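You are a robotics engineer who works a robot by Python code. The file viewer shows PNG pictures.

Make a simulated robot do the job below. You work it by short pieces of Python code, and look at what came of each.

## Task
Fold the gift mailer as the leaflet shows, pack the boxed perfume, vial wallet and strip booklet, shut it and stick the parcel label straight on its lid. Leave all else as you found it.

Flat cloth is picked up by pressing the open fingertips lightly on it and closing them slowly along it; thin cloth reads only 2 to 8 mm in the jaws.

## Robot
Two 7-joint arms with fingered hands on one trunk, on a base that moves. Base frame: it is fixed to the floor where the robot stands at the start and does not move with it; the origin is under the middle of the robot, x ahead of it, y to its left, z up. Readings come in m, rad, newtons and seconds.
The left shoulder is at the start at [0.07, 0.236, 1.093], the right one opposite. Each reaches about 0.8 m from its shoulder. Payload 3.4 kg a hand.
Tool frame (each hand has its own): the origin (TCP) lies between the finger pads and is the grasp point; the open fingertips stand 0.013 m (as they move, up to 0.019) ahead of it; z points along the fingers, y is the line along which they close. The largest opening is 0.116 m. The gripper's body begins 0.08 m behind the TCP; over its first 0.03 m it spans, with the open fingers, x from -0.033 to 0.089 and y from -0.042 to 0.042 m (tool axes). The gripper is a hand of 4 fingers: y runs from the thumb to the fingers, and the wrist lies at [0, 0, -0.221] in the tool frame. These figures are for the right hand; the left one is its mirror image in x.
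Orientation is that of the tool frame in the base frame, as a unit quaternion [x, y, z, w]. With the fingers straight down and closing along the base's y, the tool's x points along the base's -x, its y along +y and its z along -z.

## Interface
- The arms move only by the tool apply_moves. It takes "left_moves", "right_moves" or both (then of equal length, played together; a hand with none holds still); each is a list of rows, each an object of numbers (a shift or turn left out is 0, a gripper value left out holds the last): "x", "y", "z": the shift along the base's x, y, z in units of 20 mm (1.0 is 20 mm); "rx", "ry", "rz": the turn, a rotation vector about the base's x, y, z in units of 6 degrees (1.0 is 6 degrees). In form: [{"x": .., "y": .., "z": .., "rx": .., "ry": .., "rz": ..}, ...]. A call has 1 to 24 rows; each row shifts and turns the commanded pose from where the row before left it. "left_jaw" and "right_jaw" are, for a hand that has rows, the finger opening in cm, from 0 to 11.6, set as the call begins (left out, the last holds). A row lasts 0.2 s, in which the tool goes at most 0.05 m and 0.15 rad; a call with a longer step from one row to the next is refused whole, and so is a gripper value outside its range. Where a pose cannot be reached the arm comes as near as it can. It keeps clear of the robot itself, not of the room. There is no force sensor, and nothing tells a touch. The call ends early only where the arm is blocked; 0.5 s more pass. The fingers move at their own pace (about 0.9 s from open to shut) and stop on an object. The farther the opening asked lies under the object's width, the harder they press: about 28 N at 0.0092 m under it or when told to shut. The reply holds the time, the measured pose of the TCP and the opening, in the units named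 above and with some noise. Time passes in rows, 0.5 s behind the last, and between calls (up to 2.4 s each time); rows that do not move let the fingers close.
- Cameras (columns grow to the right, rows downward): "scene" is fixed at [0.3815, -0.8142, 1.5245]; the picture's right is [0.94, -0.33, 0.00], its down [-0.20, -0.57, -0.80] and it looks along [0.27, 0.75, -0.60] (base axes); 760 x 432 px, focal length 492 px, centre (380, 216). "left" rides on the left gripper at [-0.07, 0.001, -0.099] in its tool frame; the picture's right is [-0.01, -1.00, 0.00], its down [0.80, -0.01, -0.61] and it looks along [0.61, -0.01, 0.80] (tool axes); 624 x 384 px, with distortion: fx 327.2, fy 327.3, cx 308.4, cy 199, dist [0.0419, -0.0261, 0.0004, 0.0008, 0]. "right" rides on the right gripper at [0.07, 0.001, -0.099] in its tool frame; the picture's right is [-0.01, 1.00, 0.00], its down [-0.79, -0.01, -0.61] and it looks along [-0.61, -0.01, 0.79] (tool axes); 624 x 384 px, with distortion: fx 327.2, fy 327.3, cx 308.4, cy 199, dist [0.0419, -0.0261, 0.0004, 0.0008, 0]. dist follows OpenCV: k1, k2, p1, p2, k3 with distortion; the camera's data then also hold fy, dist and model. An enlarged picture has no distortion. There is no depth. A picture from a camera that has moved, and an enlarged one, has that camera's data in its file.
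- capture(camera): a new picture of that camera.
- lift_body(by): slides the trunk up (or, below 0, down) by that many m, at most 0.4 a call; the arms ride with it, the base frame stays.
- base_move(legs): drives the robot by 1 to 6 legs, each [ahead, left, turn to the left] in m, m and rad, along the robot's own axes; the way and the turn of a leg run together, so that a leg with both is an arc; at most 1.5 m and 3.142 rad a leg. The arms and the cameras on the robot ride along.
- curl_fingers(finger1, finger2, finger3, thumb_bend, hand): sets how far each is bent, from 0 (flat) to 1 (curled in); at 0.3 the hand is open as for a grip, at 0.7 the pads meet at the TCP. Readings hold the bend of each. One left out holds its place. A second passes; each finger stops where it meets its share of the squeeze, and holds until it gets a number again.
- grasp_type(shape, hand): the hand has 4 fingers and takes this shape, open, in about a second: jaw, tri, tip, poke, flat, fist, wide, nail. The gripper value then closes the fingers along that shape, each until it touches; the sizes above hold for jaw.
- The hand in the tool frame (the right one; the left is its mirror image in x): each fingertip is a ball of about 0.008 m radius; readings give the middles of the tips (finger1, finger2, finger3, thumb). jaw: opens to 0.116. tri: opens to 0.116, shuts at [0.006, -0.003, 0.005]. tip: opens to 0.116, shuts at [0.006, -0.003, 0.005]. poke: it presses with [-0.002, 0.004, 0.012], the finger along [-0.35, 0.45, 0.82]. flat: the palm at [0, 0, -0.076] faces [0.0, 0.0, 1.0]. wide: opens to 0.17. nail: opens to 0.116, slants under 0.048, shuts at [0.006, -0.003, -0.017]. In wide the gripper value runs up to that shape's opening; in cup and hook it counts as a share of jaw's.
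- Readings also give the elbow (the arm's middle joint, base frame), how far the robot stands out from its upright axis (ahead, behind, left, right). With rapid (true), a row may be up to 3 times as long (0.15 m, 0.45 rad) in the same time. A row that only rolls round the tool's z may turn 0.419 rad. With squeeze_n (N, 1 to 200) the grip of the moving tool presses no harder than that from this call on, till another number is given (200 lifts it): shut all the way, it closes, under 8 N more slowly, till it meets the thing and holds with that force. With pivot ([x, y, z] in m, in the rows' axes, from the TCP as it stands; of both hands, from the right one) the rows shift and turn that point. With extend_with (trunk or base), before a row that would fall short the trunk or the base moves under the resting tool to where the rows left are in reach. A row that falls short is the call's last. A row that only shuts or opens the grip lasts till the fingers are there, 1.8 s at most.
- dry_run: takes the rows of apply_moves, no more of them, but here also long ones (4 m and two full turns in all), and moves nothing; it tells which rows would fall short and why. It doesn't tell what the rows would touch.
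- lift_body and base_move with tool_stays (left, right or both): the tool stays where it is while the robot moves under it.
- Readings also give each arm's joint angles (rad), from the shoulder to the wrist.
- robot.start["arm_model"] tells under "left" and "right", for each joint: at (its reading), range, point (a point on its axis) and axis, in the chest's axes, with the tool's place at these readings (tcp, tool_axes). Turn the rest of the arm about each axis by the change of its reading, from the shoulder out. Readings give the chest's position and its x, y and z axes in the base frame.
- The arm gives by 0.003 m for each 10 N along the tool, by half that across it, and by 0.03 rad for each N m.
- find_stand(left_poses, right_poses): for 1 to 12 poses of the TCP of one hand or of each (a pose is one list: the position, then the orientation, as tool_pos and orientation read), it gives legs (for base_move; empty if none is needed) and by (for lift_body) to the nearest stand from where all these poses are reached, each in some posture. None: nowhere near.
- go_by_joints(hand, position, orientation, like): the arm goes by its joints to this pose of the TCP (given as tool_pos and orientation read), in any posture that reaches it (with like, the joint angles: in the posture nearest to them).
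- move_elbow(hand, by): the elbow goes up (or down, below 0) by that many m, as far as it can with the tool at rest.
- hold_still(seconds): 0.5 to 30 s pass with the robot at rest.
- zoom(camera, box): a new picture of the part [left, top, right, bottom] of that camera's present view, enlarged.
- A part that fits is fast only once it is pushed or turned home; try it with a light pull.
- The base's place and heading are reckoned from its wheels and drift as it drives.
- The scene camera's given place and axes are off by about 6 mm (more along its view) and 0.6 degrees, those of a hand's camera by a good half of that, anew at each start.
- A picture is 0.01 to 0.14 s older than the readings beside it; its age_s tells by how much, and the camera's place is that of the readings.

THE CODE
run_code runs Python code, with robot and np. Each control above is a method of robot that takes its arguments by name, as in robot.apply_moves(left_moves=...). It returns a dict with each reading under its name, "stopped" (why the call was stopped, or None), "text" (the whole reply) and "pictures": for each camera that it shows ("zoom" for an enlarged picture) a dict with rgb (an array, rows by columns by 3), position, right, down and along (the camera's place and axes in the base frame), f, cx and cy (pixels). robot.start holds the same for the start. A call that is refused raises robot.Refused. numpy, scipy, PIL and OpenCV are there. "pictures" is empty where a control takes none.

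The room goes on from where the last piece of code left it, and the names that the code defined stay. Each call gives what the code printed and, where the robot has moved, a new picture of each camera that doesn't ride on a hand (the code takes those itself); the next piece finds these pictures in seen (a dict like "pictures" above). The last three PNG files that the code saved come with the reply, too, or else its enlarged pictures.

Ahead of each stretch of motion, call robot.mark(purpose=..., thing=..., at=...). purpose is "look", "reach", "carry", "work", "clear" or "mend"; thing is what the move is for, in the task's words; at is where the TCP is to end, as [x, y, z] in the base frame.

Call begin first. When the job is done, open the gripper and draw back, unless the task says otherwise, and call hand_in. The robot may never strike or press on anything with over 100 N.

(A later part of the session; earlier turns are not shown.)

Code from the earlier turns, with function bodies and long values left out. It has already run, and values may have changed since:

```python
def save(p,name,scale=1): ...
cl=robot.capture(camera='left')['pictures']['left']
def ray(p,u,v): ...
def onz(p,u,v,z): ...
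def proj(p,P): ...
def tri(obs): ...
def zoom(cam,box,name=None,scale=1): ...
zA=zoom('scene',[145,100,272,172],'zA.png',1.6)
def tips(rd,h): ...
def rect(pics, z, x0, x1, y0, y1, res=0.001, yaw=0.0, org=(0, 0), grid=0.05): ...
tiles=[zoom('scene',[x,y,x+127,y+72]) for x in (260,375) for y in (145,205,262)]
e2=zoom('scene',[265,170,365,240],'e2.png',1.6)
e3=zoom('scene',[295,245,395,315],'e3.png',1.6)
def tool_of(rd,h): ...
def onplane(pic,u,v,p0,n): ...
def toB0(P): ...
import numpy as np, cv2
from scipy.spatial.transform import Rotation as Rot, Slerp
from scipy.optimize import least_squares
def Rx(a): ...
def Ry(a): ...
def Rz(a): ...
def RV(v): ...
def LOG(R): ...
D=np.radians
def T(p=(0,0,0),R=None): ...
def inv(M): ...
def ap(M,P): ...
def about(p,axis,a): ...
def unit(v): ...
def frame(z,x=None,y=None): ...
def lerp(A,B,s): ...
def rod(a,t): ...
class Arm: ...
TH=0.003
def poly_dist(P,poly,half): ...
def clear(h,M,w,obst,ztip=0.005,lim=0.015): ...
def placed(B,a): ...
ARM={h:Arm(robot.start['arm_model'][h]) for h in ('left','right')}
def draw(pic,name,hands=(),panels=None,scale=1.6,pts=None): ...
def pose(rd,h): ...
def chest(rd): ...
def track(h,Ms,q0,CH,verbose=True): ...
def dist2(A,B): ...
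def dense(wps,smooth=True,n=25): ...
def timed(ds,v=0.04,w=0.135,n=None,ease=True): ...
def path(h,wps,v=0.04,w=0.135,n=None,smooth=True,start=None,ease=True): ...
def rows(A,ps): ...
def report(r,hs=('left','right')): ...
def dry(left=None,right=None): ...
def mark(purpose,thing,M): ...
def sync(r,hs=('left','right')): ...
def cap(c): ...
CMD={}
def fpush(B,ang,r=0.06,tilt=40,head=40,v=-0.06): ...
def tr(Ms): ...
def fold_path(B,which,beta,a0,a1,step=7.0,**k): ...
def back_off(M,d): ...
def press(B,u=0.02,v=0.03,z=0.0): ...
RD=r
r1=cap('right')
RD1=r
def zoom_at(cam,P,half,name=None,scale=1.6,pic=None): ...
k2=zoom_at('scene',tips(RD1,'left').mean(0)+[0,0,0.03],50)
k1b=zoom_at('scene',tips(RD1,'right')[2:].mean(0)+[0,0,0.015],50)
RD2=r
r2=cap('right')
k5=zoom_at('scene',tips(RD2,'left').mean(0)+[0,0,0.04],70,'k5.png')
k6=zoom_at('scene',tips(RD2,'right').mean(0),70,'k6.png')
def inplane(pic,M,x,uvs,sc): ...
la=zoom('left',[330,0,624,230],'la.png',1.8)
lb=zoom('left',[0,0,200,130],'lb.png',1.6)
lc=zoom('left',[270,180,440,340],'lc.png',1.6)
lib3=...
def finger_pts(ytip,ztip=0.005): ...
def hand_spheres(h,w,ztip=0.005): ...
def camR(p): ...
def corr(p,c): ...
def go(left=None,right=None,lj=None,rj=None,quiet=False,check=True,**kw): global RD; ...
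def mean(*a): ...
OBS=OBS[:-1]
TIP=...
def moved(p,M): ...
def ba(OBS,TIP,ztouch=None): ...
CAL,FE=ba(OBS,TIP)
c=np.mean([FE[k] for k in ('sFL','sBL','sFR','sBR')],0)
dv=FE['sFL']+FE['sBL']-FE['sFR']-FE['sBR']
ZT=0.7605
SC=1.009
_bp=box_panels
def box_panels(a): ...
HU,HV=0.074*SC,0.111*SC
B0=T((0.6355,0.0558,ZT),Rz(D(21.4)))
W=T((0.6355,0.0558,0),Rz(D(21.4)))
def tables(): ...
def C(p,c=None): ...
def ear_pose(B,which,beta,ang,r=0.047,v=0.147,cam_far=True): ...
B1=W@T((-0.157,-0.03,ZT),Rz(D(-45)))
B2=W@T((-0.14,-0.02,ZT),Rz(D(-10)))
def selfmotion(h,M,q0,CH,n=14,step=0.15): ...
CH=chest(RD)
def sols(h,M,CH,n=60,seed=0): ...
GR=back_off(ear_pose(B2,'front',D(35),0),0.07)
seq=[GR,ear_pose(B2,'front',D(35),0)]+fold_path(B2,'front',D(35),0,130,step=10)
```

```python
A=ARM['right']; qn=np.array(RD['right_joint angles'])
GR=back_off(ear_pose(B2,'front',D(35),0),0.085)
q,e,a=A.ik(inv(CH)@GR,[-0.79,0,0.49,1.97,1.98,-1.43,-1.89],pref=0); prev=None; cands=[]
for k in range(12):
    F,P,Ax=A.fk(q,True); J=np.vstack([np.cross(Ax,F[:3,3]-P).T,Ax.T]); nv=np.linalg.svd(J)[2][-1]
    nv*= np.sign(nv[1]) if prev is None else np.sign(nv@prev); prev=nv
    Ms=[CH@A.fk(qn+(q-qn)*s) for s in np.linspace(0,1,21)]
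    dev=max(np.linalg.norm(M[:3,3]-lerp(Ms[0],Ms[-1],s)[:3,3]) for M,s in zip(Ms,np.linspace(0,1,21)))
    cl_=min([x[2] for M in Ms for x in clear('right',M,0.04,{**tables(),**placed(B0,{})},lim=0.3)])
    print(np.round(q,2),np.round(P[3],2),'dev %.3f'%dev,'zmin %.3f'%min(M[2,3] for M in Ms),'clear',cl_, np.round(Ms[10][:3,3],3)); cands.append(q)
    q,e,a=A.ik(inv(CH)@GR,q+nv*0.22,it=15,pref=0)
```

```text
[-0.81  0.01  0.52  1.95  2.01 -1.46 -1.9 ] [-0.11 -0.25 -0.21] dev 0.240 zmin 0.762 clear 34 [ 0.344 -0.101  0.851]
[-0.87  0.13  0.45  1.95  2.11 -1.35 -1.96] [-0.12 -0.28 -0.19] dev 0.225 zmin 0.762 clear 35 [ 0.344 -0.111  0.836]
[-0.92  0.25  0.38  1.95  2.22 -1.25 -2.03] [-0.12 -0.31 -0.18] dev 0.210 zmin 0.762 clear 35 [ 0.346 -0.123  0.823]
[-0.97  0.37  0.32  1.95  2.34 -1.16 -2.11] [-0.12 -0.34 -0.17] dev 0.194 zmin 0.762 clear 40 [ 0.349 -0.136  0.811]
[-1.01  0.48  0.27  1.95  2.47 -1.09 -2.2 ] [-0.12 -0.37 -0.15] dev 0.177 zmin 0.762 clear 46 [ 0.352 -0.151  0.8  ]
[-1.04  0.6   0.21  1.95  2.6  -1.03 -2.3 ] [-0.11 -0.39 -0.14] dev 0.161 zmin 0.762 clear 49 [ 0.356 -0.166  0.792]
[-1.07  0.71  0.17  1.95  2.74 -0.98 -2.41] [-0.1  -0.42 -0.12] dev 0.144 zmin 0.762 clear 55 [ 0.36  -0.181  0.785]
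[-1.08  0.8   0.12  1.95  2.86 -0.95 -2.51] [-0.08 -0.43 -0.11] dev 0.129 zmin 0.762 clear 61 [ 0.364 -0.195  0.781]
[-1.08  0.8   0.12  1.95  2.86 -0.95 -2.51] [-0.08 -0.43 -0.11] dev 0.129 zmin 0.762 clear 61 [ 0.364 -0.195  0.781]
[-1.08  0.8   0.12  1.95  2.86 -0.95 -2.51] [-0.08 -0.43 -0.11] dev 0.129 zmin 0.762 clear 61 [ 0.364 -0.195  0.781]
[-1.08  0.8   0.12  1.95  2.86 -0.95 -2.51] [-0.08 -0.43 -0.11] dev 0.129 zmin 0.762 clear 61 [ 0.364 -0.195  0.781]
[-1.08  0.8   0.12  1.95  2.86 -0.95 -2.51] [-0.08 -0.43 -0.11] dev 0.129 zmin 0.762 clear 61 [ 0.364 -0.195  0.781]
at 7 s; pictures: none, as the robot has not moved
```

```python
def ear_pose(B,which,beta,ang,eps=0,r=0.047,v=0.148,cam_far=True):
    s=-1 if which=='front' else 1
    d=np.array([-s*np.sin(beta),np.cos(beta),0]); x=np.array([s*np.cos(beta),np.sin(beta),0])*(1 if cam_far else -1)
    G=T((s*(HU+r),-v,TH/2),frame(d,x=x))@T((0,0,-0.005))
    return B@about((s*HU,0,TH/2),(0,-s,0),D(ang))@about((0,-HV,TH/2),(-1,0,0),D(eps))@G
def ffold(B,beta,eps,a1=130):
    return [ear_pose(B,'front',D(beta),a,eps*np.clip((85-a)/55,0,1)) for a in np.linspace(0,a1,15)[1:]]
import io,contextlib
def dry_txt(**k):
    a={h+'_moves':rows(CMD[h],p[::-1][::int(np.ceil(len(p)/24))][::-1]) for h,p in k.items()}
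    return robot.dry_run(**a)['text'].split('\n')[0][:230]
for beta in (35,25):
    for eps in (25,32,40):
        G=ear_pose(B2,'front',D(beta),0,eps); p=path('right',[back_off(G,0.04),G])
        print(beta,eps,len(p),dry_txt(right=p+ffold(B2,beta,eps)))
```

```text
35 25 4 right hand would fall short: row 2, 3, 4, 5, 6, 7 (row 2: joint 3, 5 at its end (1 is at the shoulder); short by 0.031 m and 0.087 rad; another posture of the arm reaches the last pose; with extend_with the robot looks for a place
35 32 5 right hand would fall short: row 4, 5, 6, 17, 18, 19 (row 4: joint 3, 4, 5 at its end (1 is at the shoulder); short by 0.031 m and 0.017 rad; another posture of the arm reaches the last pose; with extend_with the robot looks for a
35 40 6 right hand would fall short: row 4, 5, 6, 7, 8, 9, 10 (row 4: joint 4 at its end (1 is at the shoulder); short by 0.024 m and 0.105 rad; another posture of the arm reaches the last pose; with extend_with the robot looks for a plac
25 25 4 right hand would fall short: row 3, 4, 5 (row 3: joint 3, 5 at its end (1 is at the shoulder); short by 0.021 m and 0.0 rad; another posture of the arm reaches the last pose; with extend_with the robot looks for a place from which
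25 32 5 right hand would fall short: row 5 (row 5: joint 3, 5 at its end (1 is at the shoulder); short by 0.005 m and 0.0 rad; another posture of the arm reaches the last pose; with extend_with the robot looks for a place from which the r
25 40 6 right hand would fall short: row 4, 5 (row 4: joint 4 at its end (1 is at the shoulder); short by 0.011 m and 0.035 rad; another posture of the arm reaches the last pose; with extend_with the robot looks for a place from which the
at 7 s; pictures: scene
```

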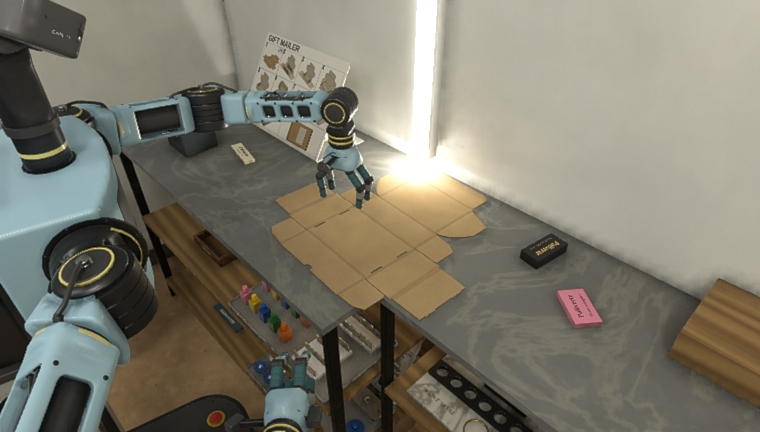

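```python
for c,yw in (((-0.09,-0.065),-10),((-0.06,-0.07),-5),((-0.04,-0.07),0)):
  Bt=W@T((*c,ZT),Rz(D(yw)))
  for beta in (35,25):
    for eps in (10,20,30):
        G=ear_pose(Bt,'front',D(beta),0,eps); p=path('right',[back_off(G,0.04),G])
        print(c,beta,eps,len(p),dry_txt(right=p+ffold(Bt,beta,eps))[:150])
```

```text
(-0.09, -0.065) 35 10 4 right hand would fall short: row 1, 2, 3, 4, 5, 6, 7, 8 (row 1: joint 3, 5 at its end (1 is at the shoulder); short by 0.02 m and 0.052 rad; another p
(-0.09, -0.065) 35 20 4 right hand would fall short: row 1, 2, 3, 4, 5, 6 (row 1: joint 3, 5 at its end (1 is at the shoulder); short by 0.012 m and 0.035 rad; another postur
(-0.09, -0.065) 35 30 5 right hand would fall short: row 4, 5, 6 (row 4: joint 3, 5 at its end (1 is at the shoulder); short by 0.023 m and 0.0 rad; another posture of the ar
(-0.09, -0.065) 25 10 4 right hand would fall short: row 1, 2, 3, 4, 5, 6, 7, 8, 9, 10, 11 (row 1: joint 3, 5 at its end (1 is at the shoulder); short by 0.02 m and 0.052 rad
(-0.09, -0.065) 25 20 4 right hand would fall short: row 2, 3, 4, 5, 6, 7 (row 2: joint 3, 5 at its end (1 is at the shoulder); short by 0.036 m and 0.07 rad; another posture
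(-0.09, -0.065) 25 30 5 right hand would fall short: row 5 (row 5: joint 3, 5 at its end (1 is at the shoulder); short by 0.012 m and 0.0 rad; another posture of the arm reac
(-0.06, -0.07) 35 10 5 right hand would fall short: row 1, 2, 3, 4, 5, 6, 7, 8, 9, 10 (row 1: joint 3, 5 at its end (1 is at the shoulder); short by 0.019 m and 0.035 rad; a
(-0.06, -0.07) 35 20 5 right hand would fall short: row 2, 3, 4, 5, 6, 7, 8 (row 2: joint 3, 5 at its end (1 is at the shoulder); short by 0.038 m and 0.052 rad; another pos
(-0.06, -0.07) 35 30 5 right hand would fall short: row 4, 5, 6 (row 4: joint 3, 5 at its end (1 is at the shoulder); short by 0.033 m and 0.017 rad; another posture of the 
(-0.06, -0.07) 25 10 5 right hand would fall short: row 1, 2, 3, 4, 5, 6, 7, 8, 9, 10, 11, 12 (row 1: joint 3, 5 at its end (1 is at the shoulder); short by 0.018 m and 0.03
(-0.06, -0.07) 25 20 5 right hand would fall short: row 2, 3, 4, 5, 6, 7, 8, 9 (row 2: joint 3, 5 at its end (1 is at the shoulder); short by 0.03 m and 0.052 rad; another p
(-0.06, -0.07) 25 30 5 right hand would fall short: row 4, 5, 6 (row 4: joint 3, 5 at its end (1 is at the shoulder); short by 0.017 m and 0.0 rad; another posture of the ar
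(-0.04, -0.07) 35 10 6 right hand would fall short: row 1, 2, 3, 4, 5, 6, 7, 8, 9, 10, 11, 12, 20 (row 1: joint 3, 5 at its end (1 is at the shoulder); short by 0.017 m and 
(-0.04, -0.07) 35 20 6 right hand would fall short: row 2, 3, 4, 5, 6, 7, 8, 9, 10, 20 (row 2: joint 3, 5 at its end (1 is at the shoulder); short by 0.037 m and 0.052 rad; 
(-0.04, -0.07) 35 30 6 right hand would fall short: row 4, 5, 6, 7, 8, 20 (row 4: joint 3, 5 at its end (1 is at the shoulder); short by 0.038 m and 0.052 rad; the last pose
(-0.04, -0.07) 25 10 6 right hand would fall short: row 1, 2, 3, 4, 5, 6, 7, 8, 9, 10, 11, 12, 13, 14, 20 (row 1: joint 3, 5 at its end (1 is at the shoulder); short by 0.01
(-0.04, -0.07) 25 20 6 right hand would fall short: row 2, 3, 4, 5, 6, 7, 8, 9, 10, 11, 20 (row 2: joint 3, 5 at its end (1 is at the shoulder); short by 0.03 m and 0.052 ra
(-0.04, -0.07) 25 30 6 right hand would fall short: row 4, 5, 6, 7, 20 (row 4: joint 3, 5 at its end (1 is at the shoulder); short by 0.037 m and 0.07 rad; the last pose is
at 7 s; pictures: scene
```

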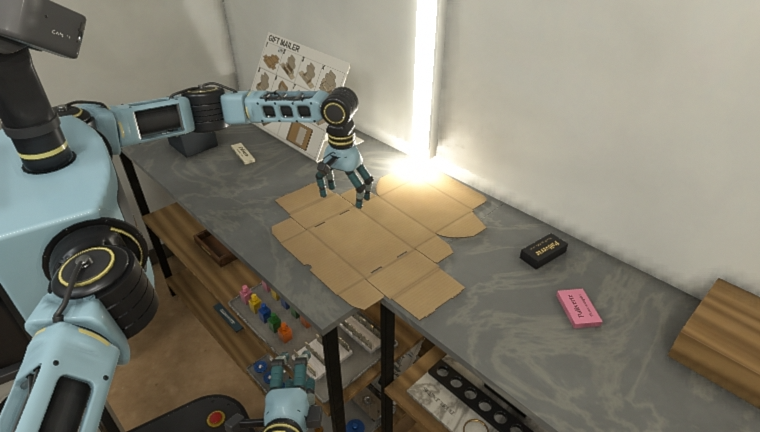

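```python
for far in (False,True):
  for beta in (35,25):
    G=ear_pose(B1,'back',D(beta),0,0,cam_far=far); pre=back_off(G,0.08)
    for lift in (0,1):
        if far:
            mid=ear_pose(B1,'back',D(beta),0,0,cam_far=True)@T((0,0,-0.1),Rz(D(-90))); mid=T((0,0,0.04*lift))@mid
            mid[:3,3]=(CMD['right'][:3,3]+pre[:3,3])/2+[0,-0.02,0.03]
            if lift: mid=about(mid[:3,3],np.cross([0,0,1],mid[:3,2]),D(25))@mid
        else:
            mid=lerp(CMD['right'],pre,0.5)
            if lift: mid=about(mid[:3,3],np.cross([0,0,1],mid[:3,2]),D(25))@mid
        p=path('right',[mid,pre,G])
        f=[ear_pose(B1,'back',D(beta),a,0,cam_far=far) for a in np.linspace(0,130,11)[1:]]
        print(far,beta,lift,len(p),np.round(mid[:3,0],2),dry_txt(right=p)[:130],'|',dry_txt(right=p+f)[:130])
```

```text
False 35 0 8 [-1.    0.06 -0.02] right hand would fall short: row 1, 2, 3, 4, 5, 6, 7, 8 (row 1: joint 3, 5 at its end (1 is at the shoulder); short by 0.015 m and | right hand would fall short: row 1, 2, 3, 4, 5, 6, 7, 8, 9, 10, 11, 12, 13, 18 (row 1: joint 3, 5 at its end (1 is at the shoulder
False 35 1 11 [-1.    0.05 -0.02] right hand would fall short: row 5 (row 5: joint 5 at its end (1 is at the shoulder); short by 0.008 m and 0.052 rad; another post | right hand would fall short: row 5, 21 (row 5: joint 5 at its end (1 is at the shoulder); short by 0.008 m and 0.052 rad; the last
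False 25 0 7 [-0.99  0.15 -0.02] right hand would fall short: row 1, 2, 3, 4, 5, 6, 7 (row 1: joint 3, 5 at its end (1 is at the shoulder); short by 0.018 m and 0. | right hand would fall short: row 1, 2, 3, 4, 5, 6, 7, 8, 9, 10, 11, 12, 13, 14, 15, 16, 17 (row 1: joint 3, 5 at its end (1 is at 
False 25 1 11 [-0.99  0.14 -0.02] right hand would fall short: row 5, 6, 7, 8, 9, 10, 11 (row 5: joint 5 at its end (1 is at the shoulder); short by 0.012 m and 0.0 | right hand would fall short: row 5, 6, 7, 8, 9, 10, 11, 12, 13, 14, 15, 16, 17, 18, 19, 20, 21 (row 5: joint 5 at its end (1 is at
True 35 0 27 [0. 0. 1.] right hand would fall short: row 4, 5, 6, 7, 8, 9, 10, 11, 12, 13, 14 (row 4: joint 3, 5 at its end (1 is at the shoulder); short  | right hand would fall short: row 4, 5, 6, 7, 8, 9, 10, 11, 12, 13, 14, 15, 16, 19 (row 4: joint 3, 5 at its end (1 is at the shoul
True 35 1 27 [-0.08  0.41  0.91] every row is in reach | right hand would fall short: row 19 (row 19: joint 4 at its end (1 is at the shoulder); short by 0.012 m and 0.227 rad; the last p
True 25 0 27 [0. 0. 1.] right hand would fall short: row 4, 5, 6, 7, 8, 9, 10, 11, 12, 13, 14 (row 4: joint 3, 5 at its end (1 is at the shoulder); short  | right hand would fall short: row 4, 5, 6, 7, 8, 9, 10, 11, 12, 13, 14, 15, 16, 17, 18, 19 (row 4: joint 3, 5 at its end (1 is at t
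True 25 1 27 [-0.01  0.42  0.91] right hand would fall short: row 8, 9, 10, 11, 12, 13, 14 (row 8: joint 3, 5 at its end (1 is at the shoulder); short by 0.007 m a | right hand would fall short: row 8, 9, 10, 11, 12, 13, 14, 15, 16, 17, 18, 19 (row 8: joint 3, 5 at its end (1 is at the shoulder)
at 7 s; pictures: scene
```

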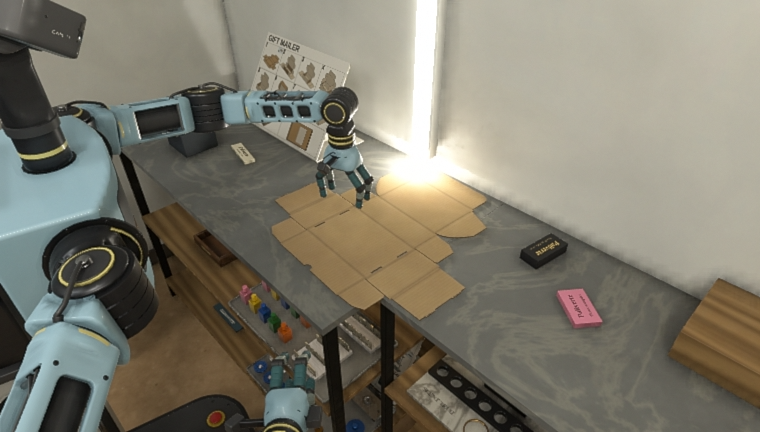

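```python
def gj(h,M,like):
    global RD
    r=robot.go_by_joints(hand=h,position=[float(x) for x in M[:3,3]],orientation=[float(x) for x in Rot.from_matrix(M[:3,:3]).as_quat()],like=[float(x) for x in like]); RD=r; CMD[h]=M; report(r,[h]); return r
mark('reach','gift mailer front wall',GR)
r=gj('right',GR,cands[4])
print(r['text'][-600:])
G=ear_pose(B2,'front',D(35),0); p=path('right',[G])
print(dry_txt(right=p+ffold(B2,35,0)))
r3=cap('right'); RD3=r
draw(C(r3,'right'),'k3.png',panels={**placed(B0,{}),**tables()},pts=tips(RD3,'right'))
```

```text
right pos [ 0.3864 -0.2648  0.7618] err mm [ 0.2 -0.3 -0.2] deg [ 0.1 -0.3 -0.1] w 0.0398 q [-1.    0.45  0.28  1.95  2.43 -1.11 -2.18]
t 10.9 stopped None chest z 1.0924
0.144, 0.691, 0.693, 0.147]
right_width: 0.0398
right_shape: jaw
right_bend: [0.56, 0.56, 0.56, 0.56]
right_fingertips: [[0.0182, 0.0286, 0.0047], [-0.0193, 0.0281, 0.0047], [-0.0185, -0.028, 0.0042], [0.0193, -0.0275, 0.0046]]
right_joint angles: [-0.998, 0.447, 0.281, 1.95, 2.433, -1.114, -2.182]
right_elbow: [0.0491, -0.4825, 0.9378]
trunk travel left (down, up): [-0.6, 0.34]
robot x, y, heading: [0.0902, -0.104, 0.212]
stands out: [0.625, 0.263, 0.371, 0.456]
chest position: [0.0896, -0.1054, 1.0924]
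chest axes: [[0.9773, 0.2119, -0.0016], [-0.2119, 0.9773, 0.0007], [0.0017, -0.0003, 1.0]]
every row is in reach
at 11 s; pictures: scene, k3.png
```

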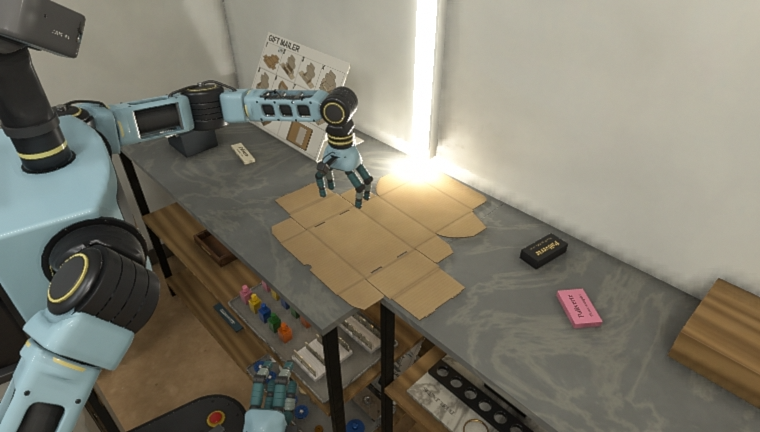

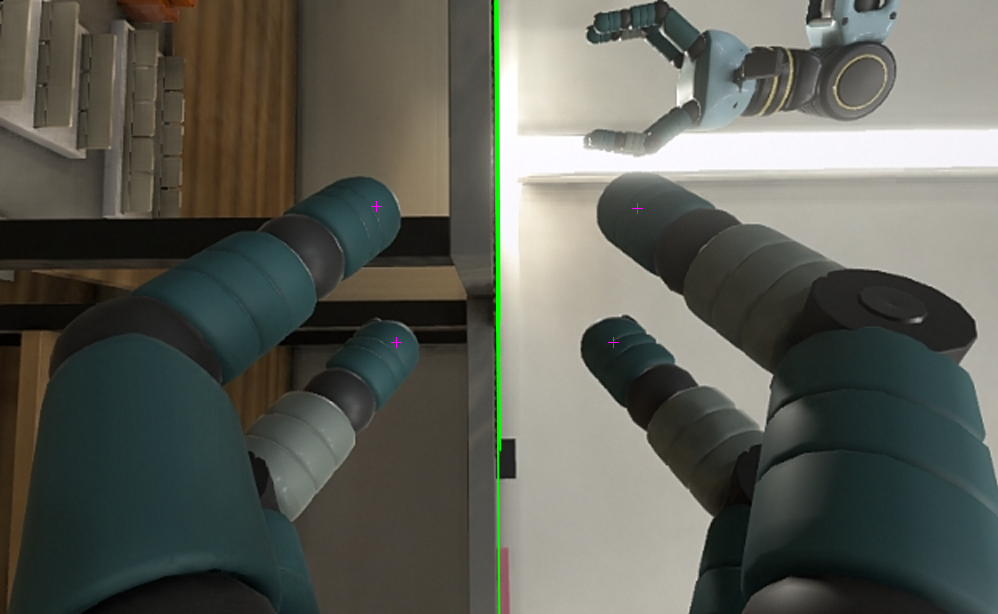

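```python
def press(B,u=0.02,v=0.03,z=0.0): return B@T((u,v,TH+0.013+z),frame((0,0,-1),x=(1,0,0)))
p=path('left',[press(B0,z=0.02),press(B0,z=0.006)],v=0.03)+[press(B0,z=0.001),press(B0,z=-0.0025)]
mark('reach','gift mailer blank',p[-1])
r=go(left=p); print(r['left_fingertips'],r['left_bend']); print(np.round(tips(r,'left'),4))
l4=cap('left'); RD4=r
draw(C(l4,'left'),'k2.png',panels={**placed(B0,{}),**tables()},pts=tips(r,'left'))
```

```text
left pos [0.6426 0.0916 0.7756] err mm [-0.6  0.6  1.6] deg [0.1 0.  0.2] w 0.0789 q [ 1.32  0.16 -1.42  0.88  1.31 -1.49 -0.7 ]
t 12.5 stopped None chest z 1.0931
[[-0.0194, 0.0484, 0.0049], [0.0193, 0.0474, 0.005], [0.0186, -0.0485, 0.0056], [-0.0187, -0.0475, 0.0036]] [0.43, 0.43, 0.42, 0.43]
[[0.6423 0.0395 0.7706]
 [0.678  0.0546 0.7705]
 [0.6421 0.1436 0.7701]
 [0.6077 0.1289 0.7721]]
at 13 s; pictures: scene, k2.png
```

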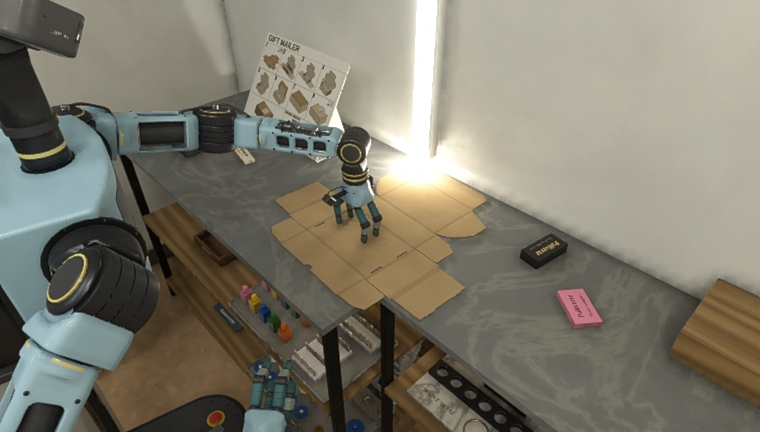

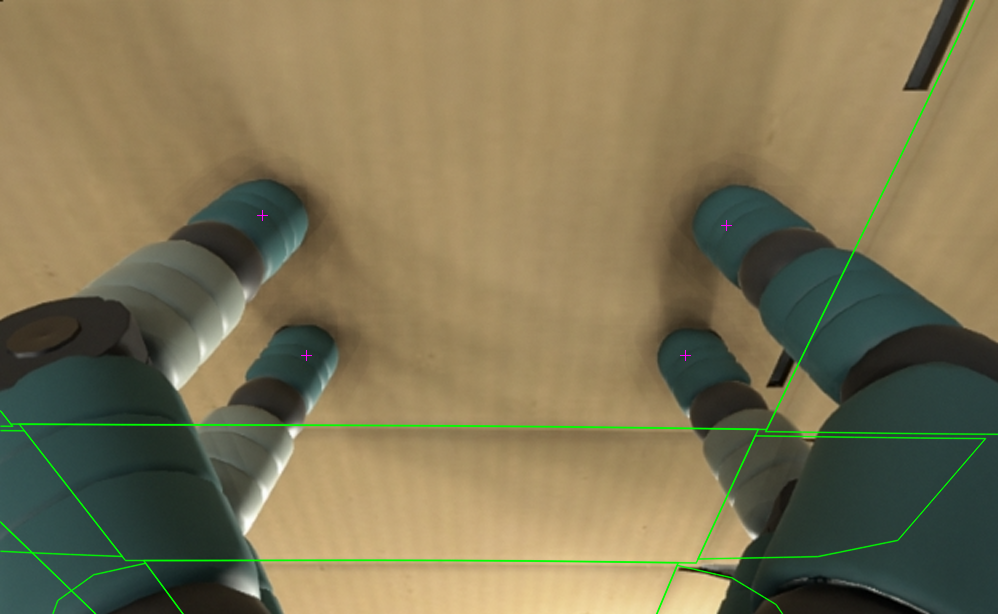

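```python
Bs=timed(dense([B0,B2]),v=0.016,w=0.05)
print(len(Bs),[clear('right',CMD['right'],0.04,placed(B,{}),lim=0.03) for B in Bs[-3:]])
p=[press(B0,z=-0.0037)]+[press(B,z=-0.0037) for B in Bs]
mark('carry','gift mailer blank',p[-1])
r=go(left=p); print(r['left_fingertips'])
RD5=r; l5=cap('left'); r5=cap('right')
draw(C(l5,'left'),'k2.png',panels={**placed(B2,{}),**tables()})
draw(C(r5,'right'),'k3.png',panels={**placed(B2,{}),**tables()})
k5=zoom('scene',[215,170,455,350]); draw(C(k5),'k1.png',panels={**placed(B2,{}),**tables()})
```

```text
10 [[], [], []]
left pos [0.5286 0.0192 0.7767] err mm [ 2.5 -0.3  3.9] deg [ 0.1 -0.3 -0.1] w 0.0748 q [ 1.25  0.35 -1.48  1.58  1.27 -1.55 -0.37]
t 15.3 stopped None chest z 1.092
[[-0.0187, 0.0432, 0.0044], [0.0193, 0.0448, 0.0055], [0.0185, -0.0448, 0.0053], [-0.0183, -0.046, 0.0047]]
at 15 s; pictures: scene, k2.png, k3.png, k1.png
```

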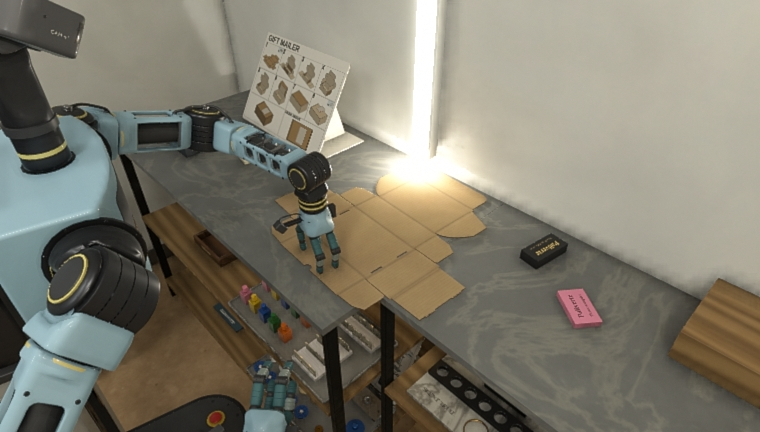

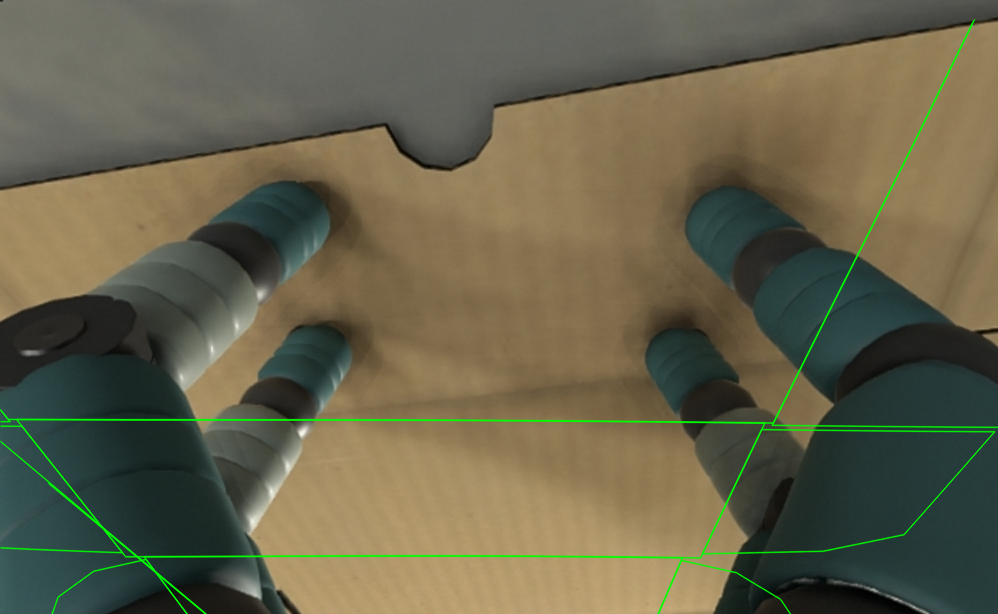

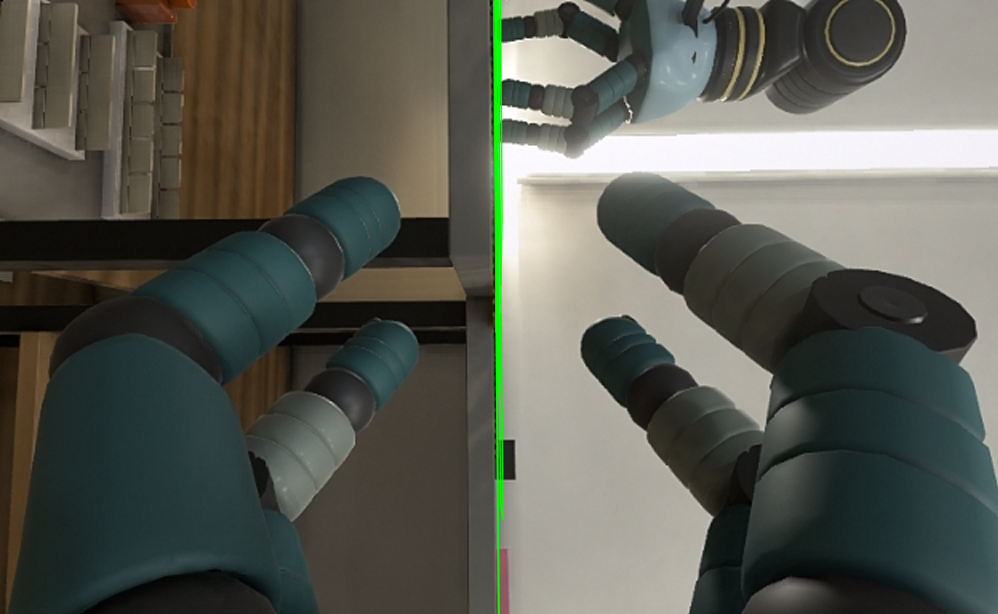

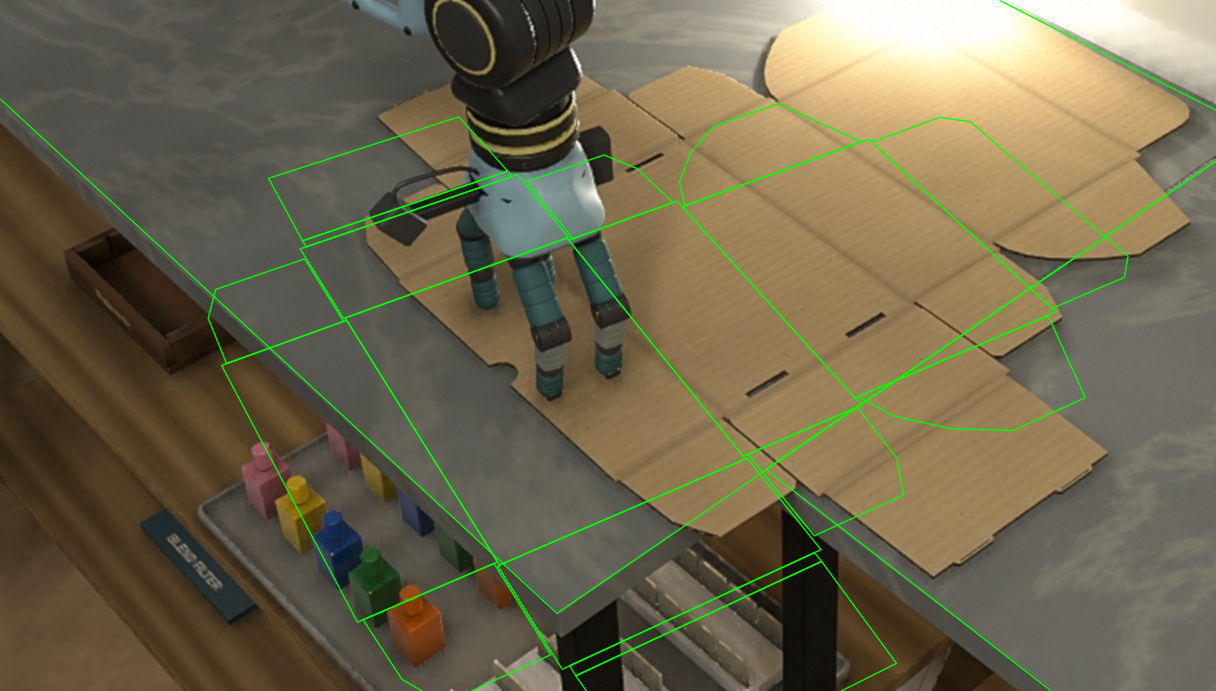

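```python
zz=zoom('right',[290,0,410,100],'k1.png',1.8)
zz2=zoom_at('scene',tips(RD5,'left')[:2].mean(0),32,'k2.png')
zz3=zoom('right',[270,100,370,260],'k3.png',1.8)
for i in range(3):
    rr=robot.capture(camera='left'); print([k for k in rr if k!='pictures'], rr['pictures']['left']['position'])
print(np.round(tips(RD5,'left'),4))
```

```text
['stopped', 'text', 'taken'] [0.4598 0.0057 0.8734]
['stopped', 'text', 'taken'] [0.4598 0.0057 0.8734]
['stopped', 'text', 'taken'] [0.4598 0.0057 0.8734]
[[ 0.5187 -0.0268  0.7721]
 [ 0.5563 -0.021   0.7713]
 [ 0.538   0.0668  0.7716]
 [ 0.5017  0.0608  0.772 ]]
at 15 s; pictures: k1.png, k2.png, k3.png
```

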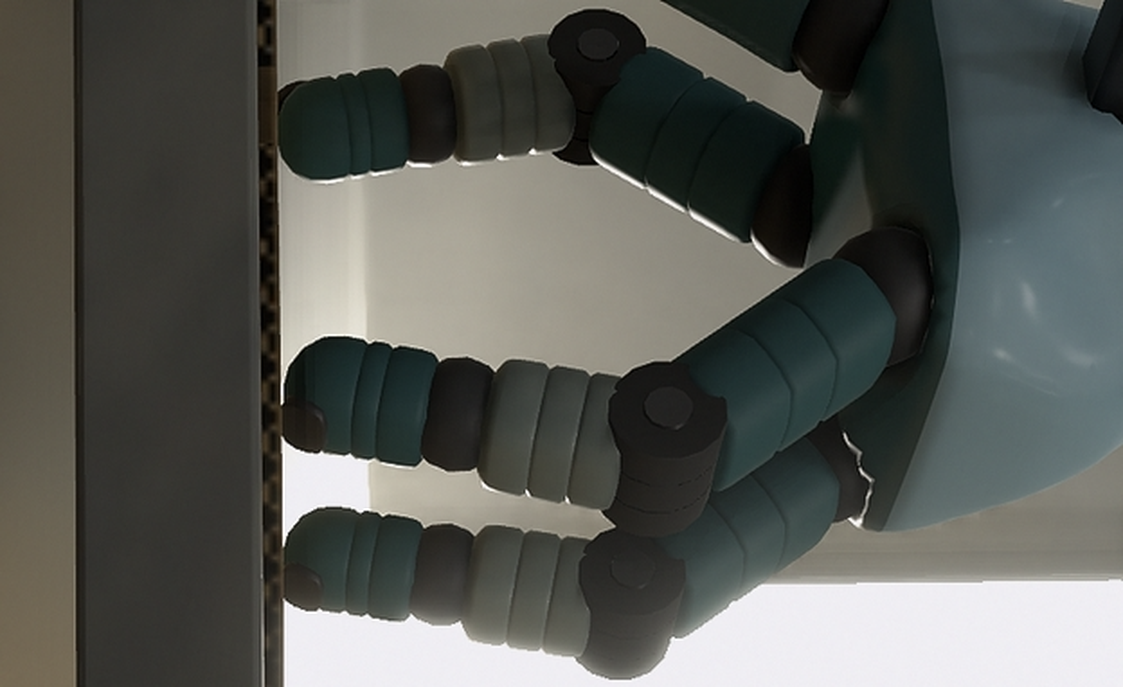

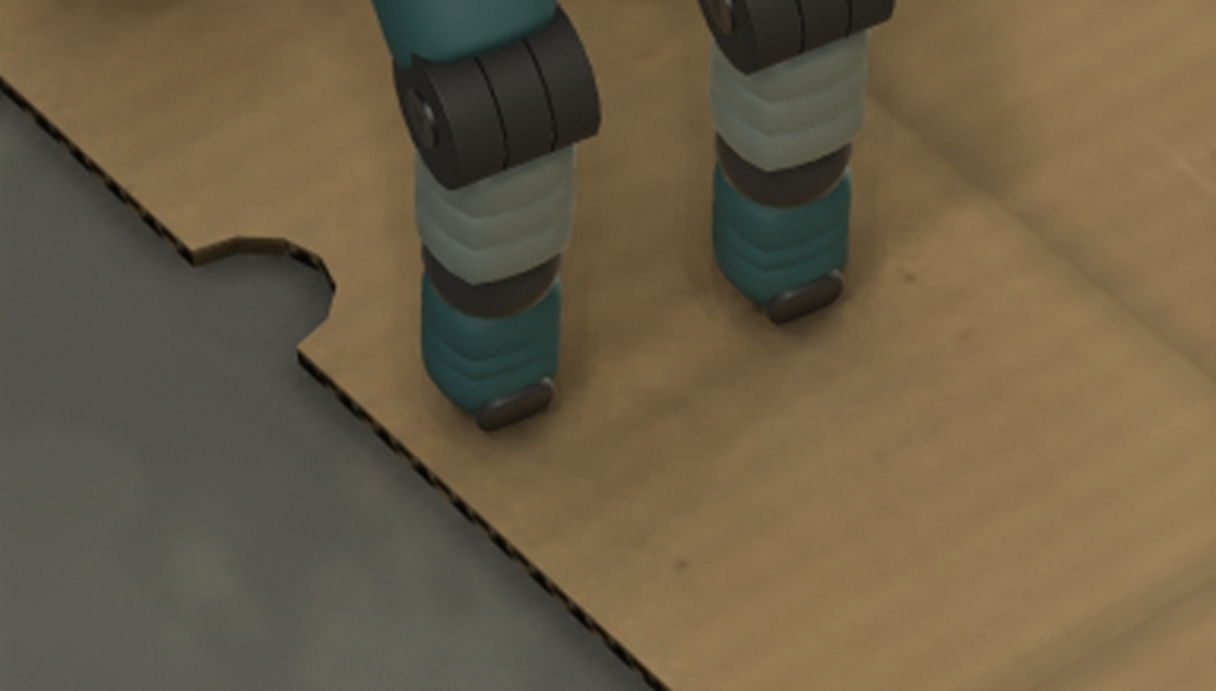

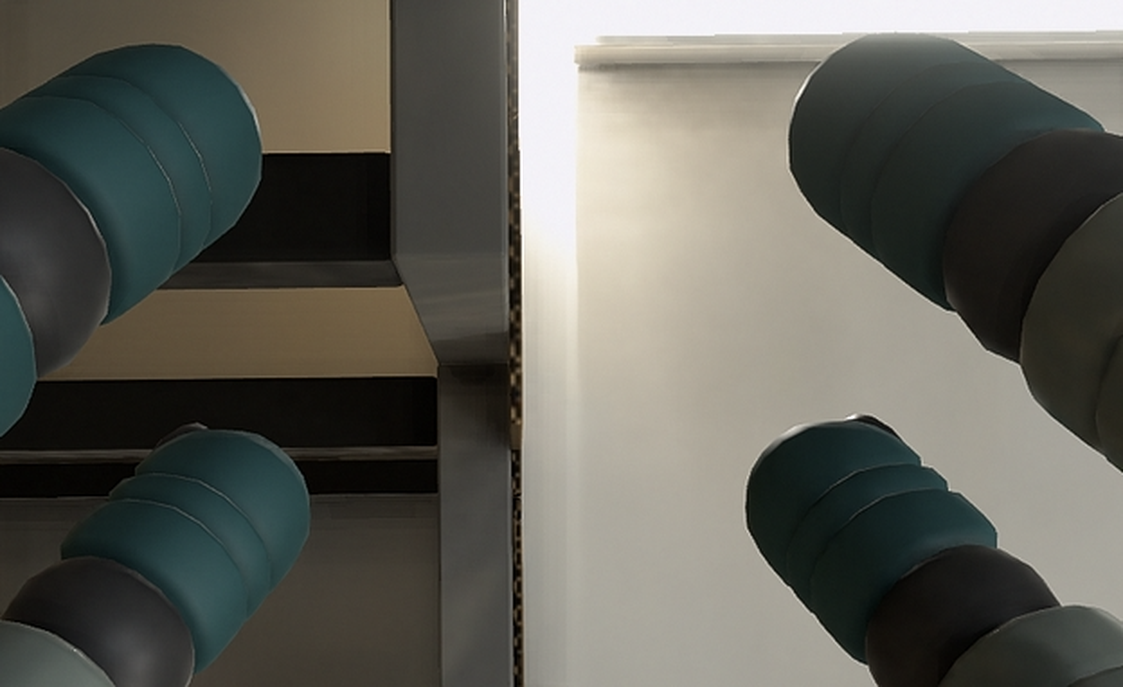

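```python
def fe(B,ang=0,eps=0,s=0.044,r=0.047,beta=35): return ear_pose(B,'front',D(beta),ang,eps,r=r,v=HV+s)
S1=fe(B0,0,0,0.072,0.0367); S2=fe(B0,0,42,0.072,0.0367); S3=fe(B0,0,42)
def obs(B,a,skip=()): return {**tables(),**{k:v for k,v in placed(B,a).items() if k not in skip}}
pre=S1@T((0,0,-0.0))
pre=T(W[:3,:3]@[-0.012,-0.032,0])@S1
pa=path('right',[pre],v=0.035)
print([clear('right',M,0.016,obs(B0,{})) for M in pa])
for e in (0,10,20,30,42): print(e,clear('right',fe(B0,0,e,0.072,0.0367),0.016,obs(B0,{'feR':e}),lim=0.01))
print('S3',clear('right',S3,0.016,obs(B0,{'feR':42}),lim=0.01))
FF=[(a,42*np.clip((85-a)/70,0,1)) for a in np.linspace(0,128,19)[1:]]
for a,e in FF[::2]+FF[-1:]: print(round(a),round(e),clear('right',fe(B0,a,e),0.003,obs(B0,{'front':a,'feR':e},('feR',)),lim=0.01))
full=pa+path('right',[S1,S2,S3],start=pre,smooth=False)+[fe(B0,a,e) for a,e in FF]
print(len(full),dry_txt(right=full))
```

```text
[[], [], [], [], [], [], [], []]
0 [('table', 'f+1-1_2', 5), ('table2', 'f-1-1_2', 7), ('feR', 'f+1+1_2', 7)]
10 [('table', 'f+1-1_2', 6), ('table2', 'f-1-1_2', 7), ('feR', 'f+1+1_2', 6)]
20 [('table', 'f+1-1_2', 8), ('feR', 'f+1+1_2', 7)]
30 [('feR', 'f+1-1_2', 6)]
42 [('feR', 'f+1+1_2', 7)]
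S3 [('table', 'f+1-1_2', 4), ('feR', 'f-1+1_2', 6)]
7 42 []
21 38 []
36 30 []
50 21 []
64 13 []
78 4 []
92 0 []
107 0 []
121 0 []
128 0 [('outR', 'f-1+1_1', 9), ('spR', 'f-1+1_0', 8), ('inR', 'f-1+1_0', 8)]
34 right hand would fall short: row 17 (row 17: the arm is stretched; short by 0.012 m and 0.227 rad; no clear posture reaches the last pose from here; it does with the base 0.1 m ahead and 0.0 to the left; it does with the tool turn
at 15 s; pictures: scene
```

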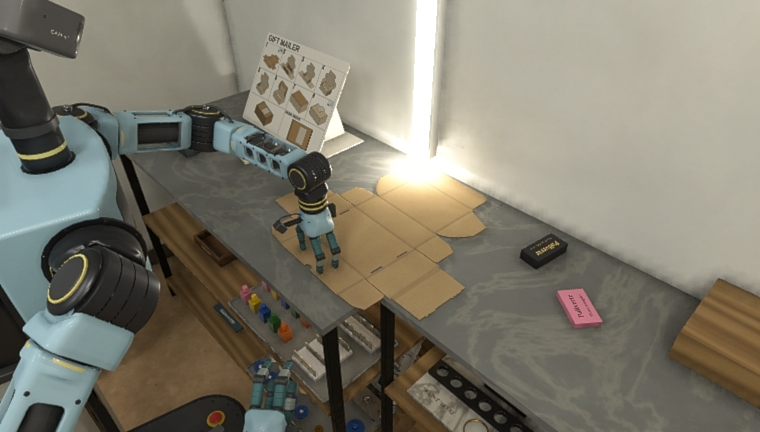

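```python
mark('reach','gift mailer front ear',S1)
r=go(right=pa,rj=0.017); print(r['right_fingertips'])
RD6=r; r6=cap('right')
draw(C(r6,'right'),'k3.png',panels={**placed(B0,{}),**tables()},pts=tips(r,'right'))
k6=zoom_at('scene',CMD['right'][:3,3]+[0,0.02,0],64); draw(C(k6),'k1.png',panels={**placed(B0,{}),**tables()},pts=tips(r,'right'))
```

```text
right pos [ 0.5962 -0.196   0.7606] err mm [-2.1 -0.8 -1.4] deg [0.1 0.3 0.3] w 0.0173 q [-0.03  0.54 -0.09  1.38  2.23 -1.16 -1.83]
t 17.5 stopped None chest z 1.0936
[[0.0191, 0.0166, 0.0054], [-0.0189, 0.0159, 0.0049], [-0.019, -0.0169, 0.0048], [0.0193, -0.0157, 0.0039]]
at 18 s; pictures: scene, k3.png, k1.png
```

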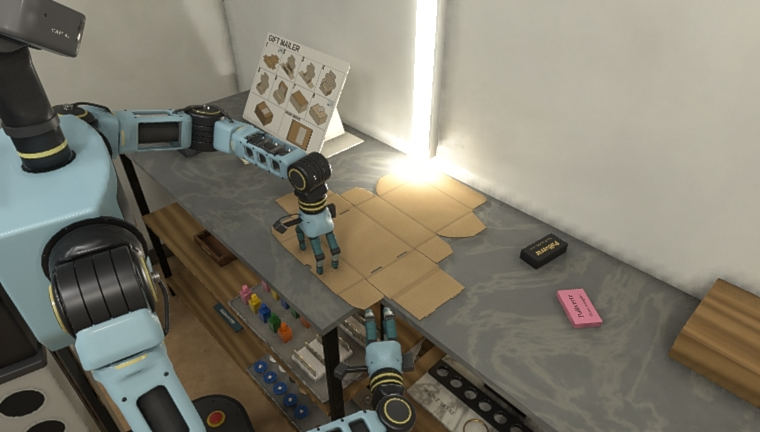

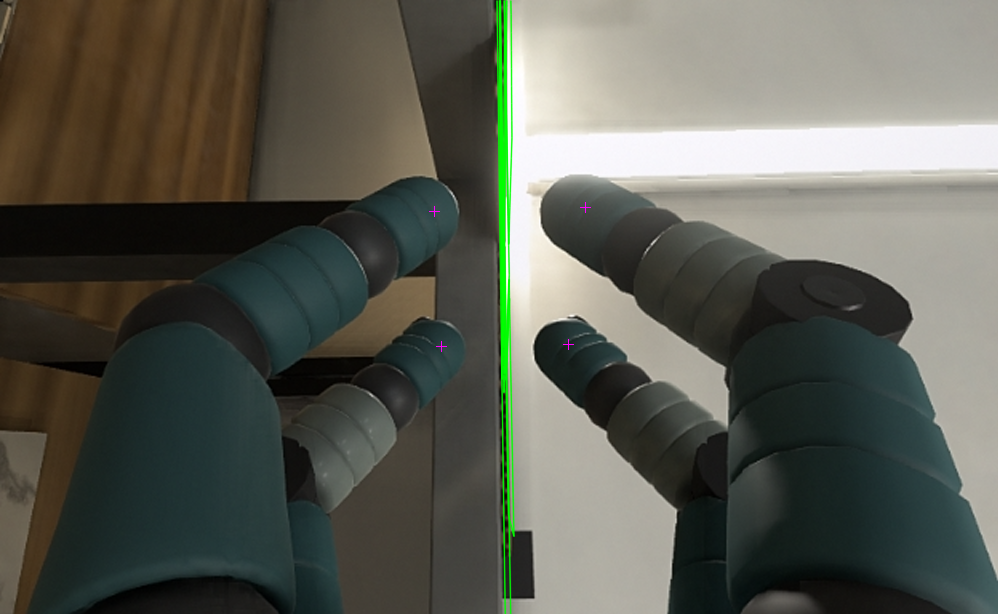

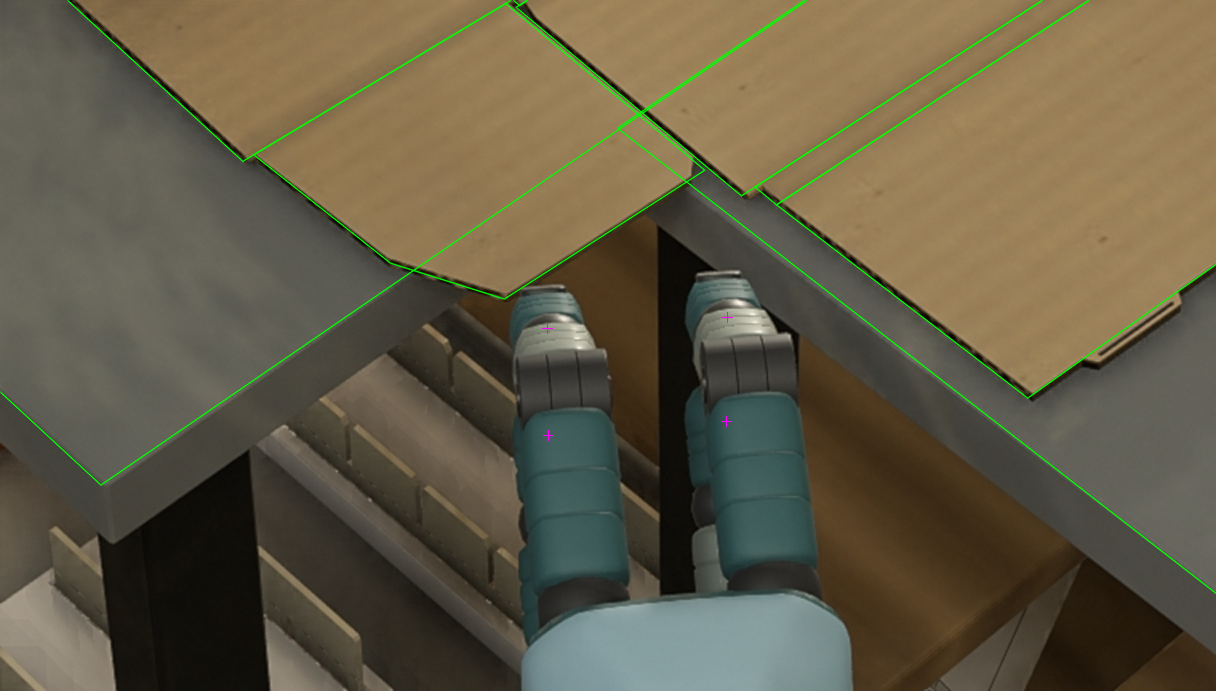

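```python
p=path('right',[S1],v=0.014,ease=False)+[fe(B0,0,e,0.072,0.0367) for e in (5,12,19,26,33)]+[fe(B0,0,39,0.066,0.039),fe(B0,0,42,0.055,0.043),S3]
mark('reach','gift mailer front ear',S3)
r=go(right=p); print(r['right_fingertips'])
RD7=r; r7=cap('right')
draw(C(r7,'right'),'k3.png',panels={**placed(B0,{'feR':42}),**tables()},pts=tips(r,'right'))
k7=zoom_at('scene',CMD['right'][:3,3]+[0,0.02,0],64); draw(C(k7),'k1.png',panels={**placed(B0,{'feR':42}),**tables()},pts=tips(r,'right'))
```

```text
right pos [ 0.5732 -0.1261  0.7963] err mm [-0.3  1.1  2.1] deg [ 0.1  0.  -0. ] w 0.017 q [ 0.1   0.93 -0.47  2.07  1.27 -0.68 -0.97]
t 20.3 stopped None chest z 1.0932
[[0.0191, 0.0166, 0.0054], [-0.0189, 0.0159, 0.0049], [-0.0192, -0.0185, 0.0049], [0.0192, -0.0166, 0.0048]]
at 20 s; pictures: scene, k3.png, k1.png
```

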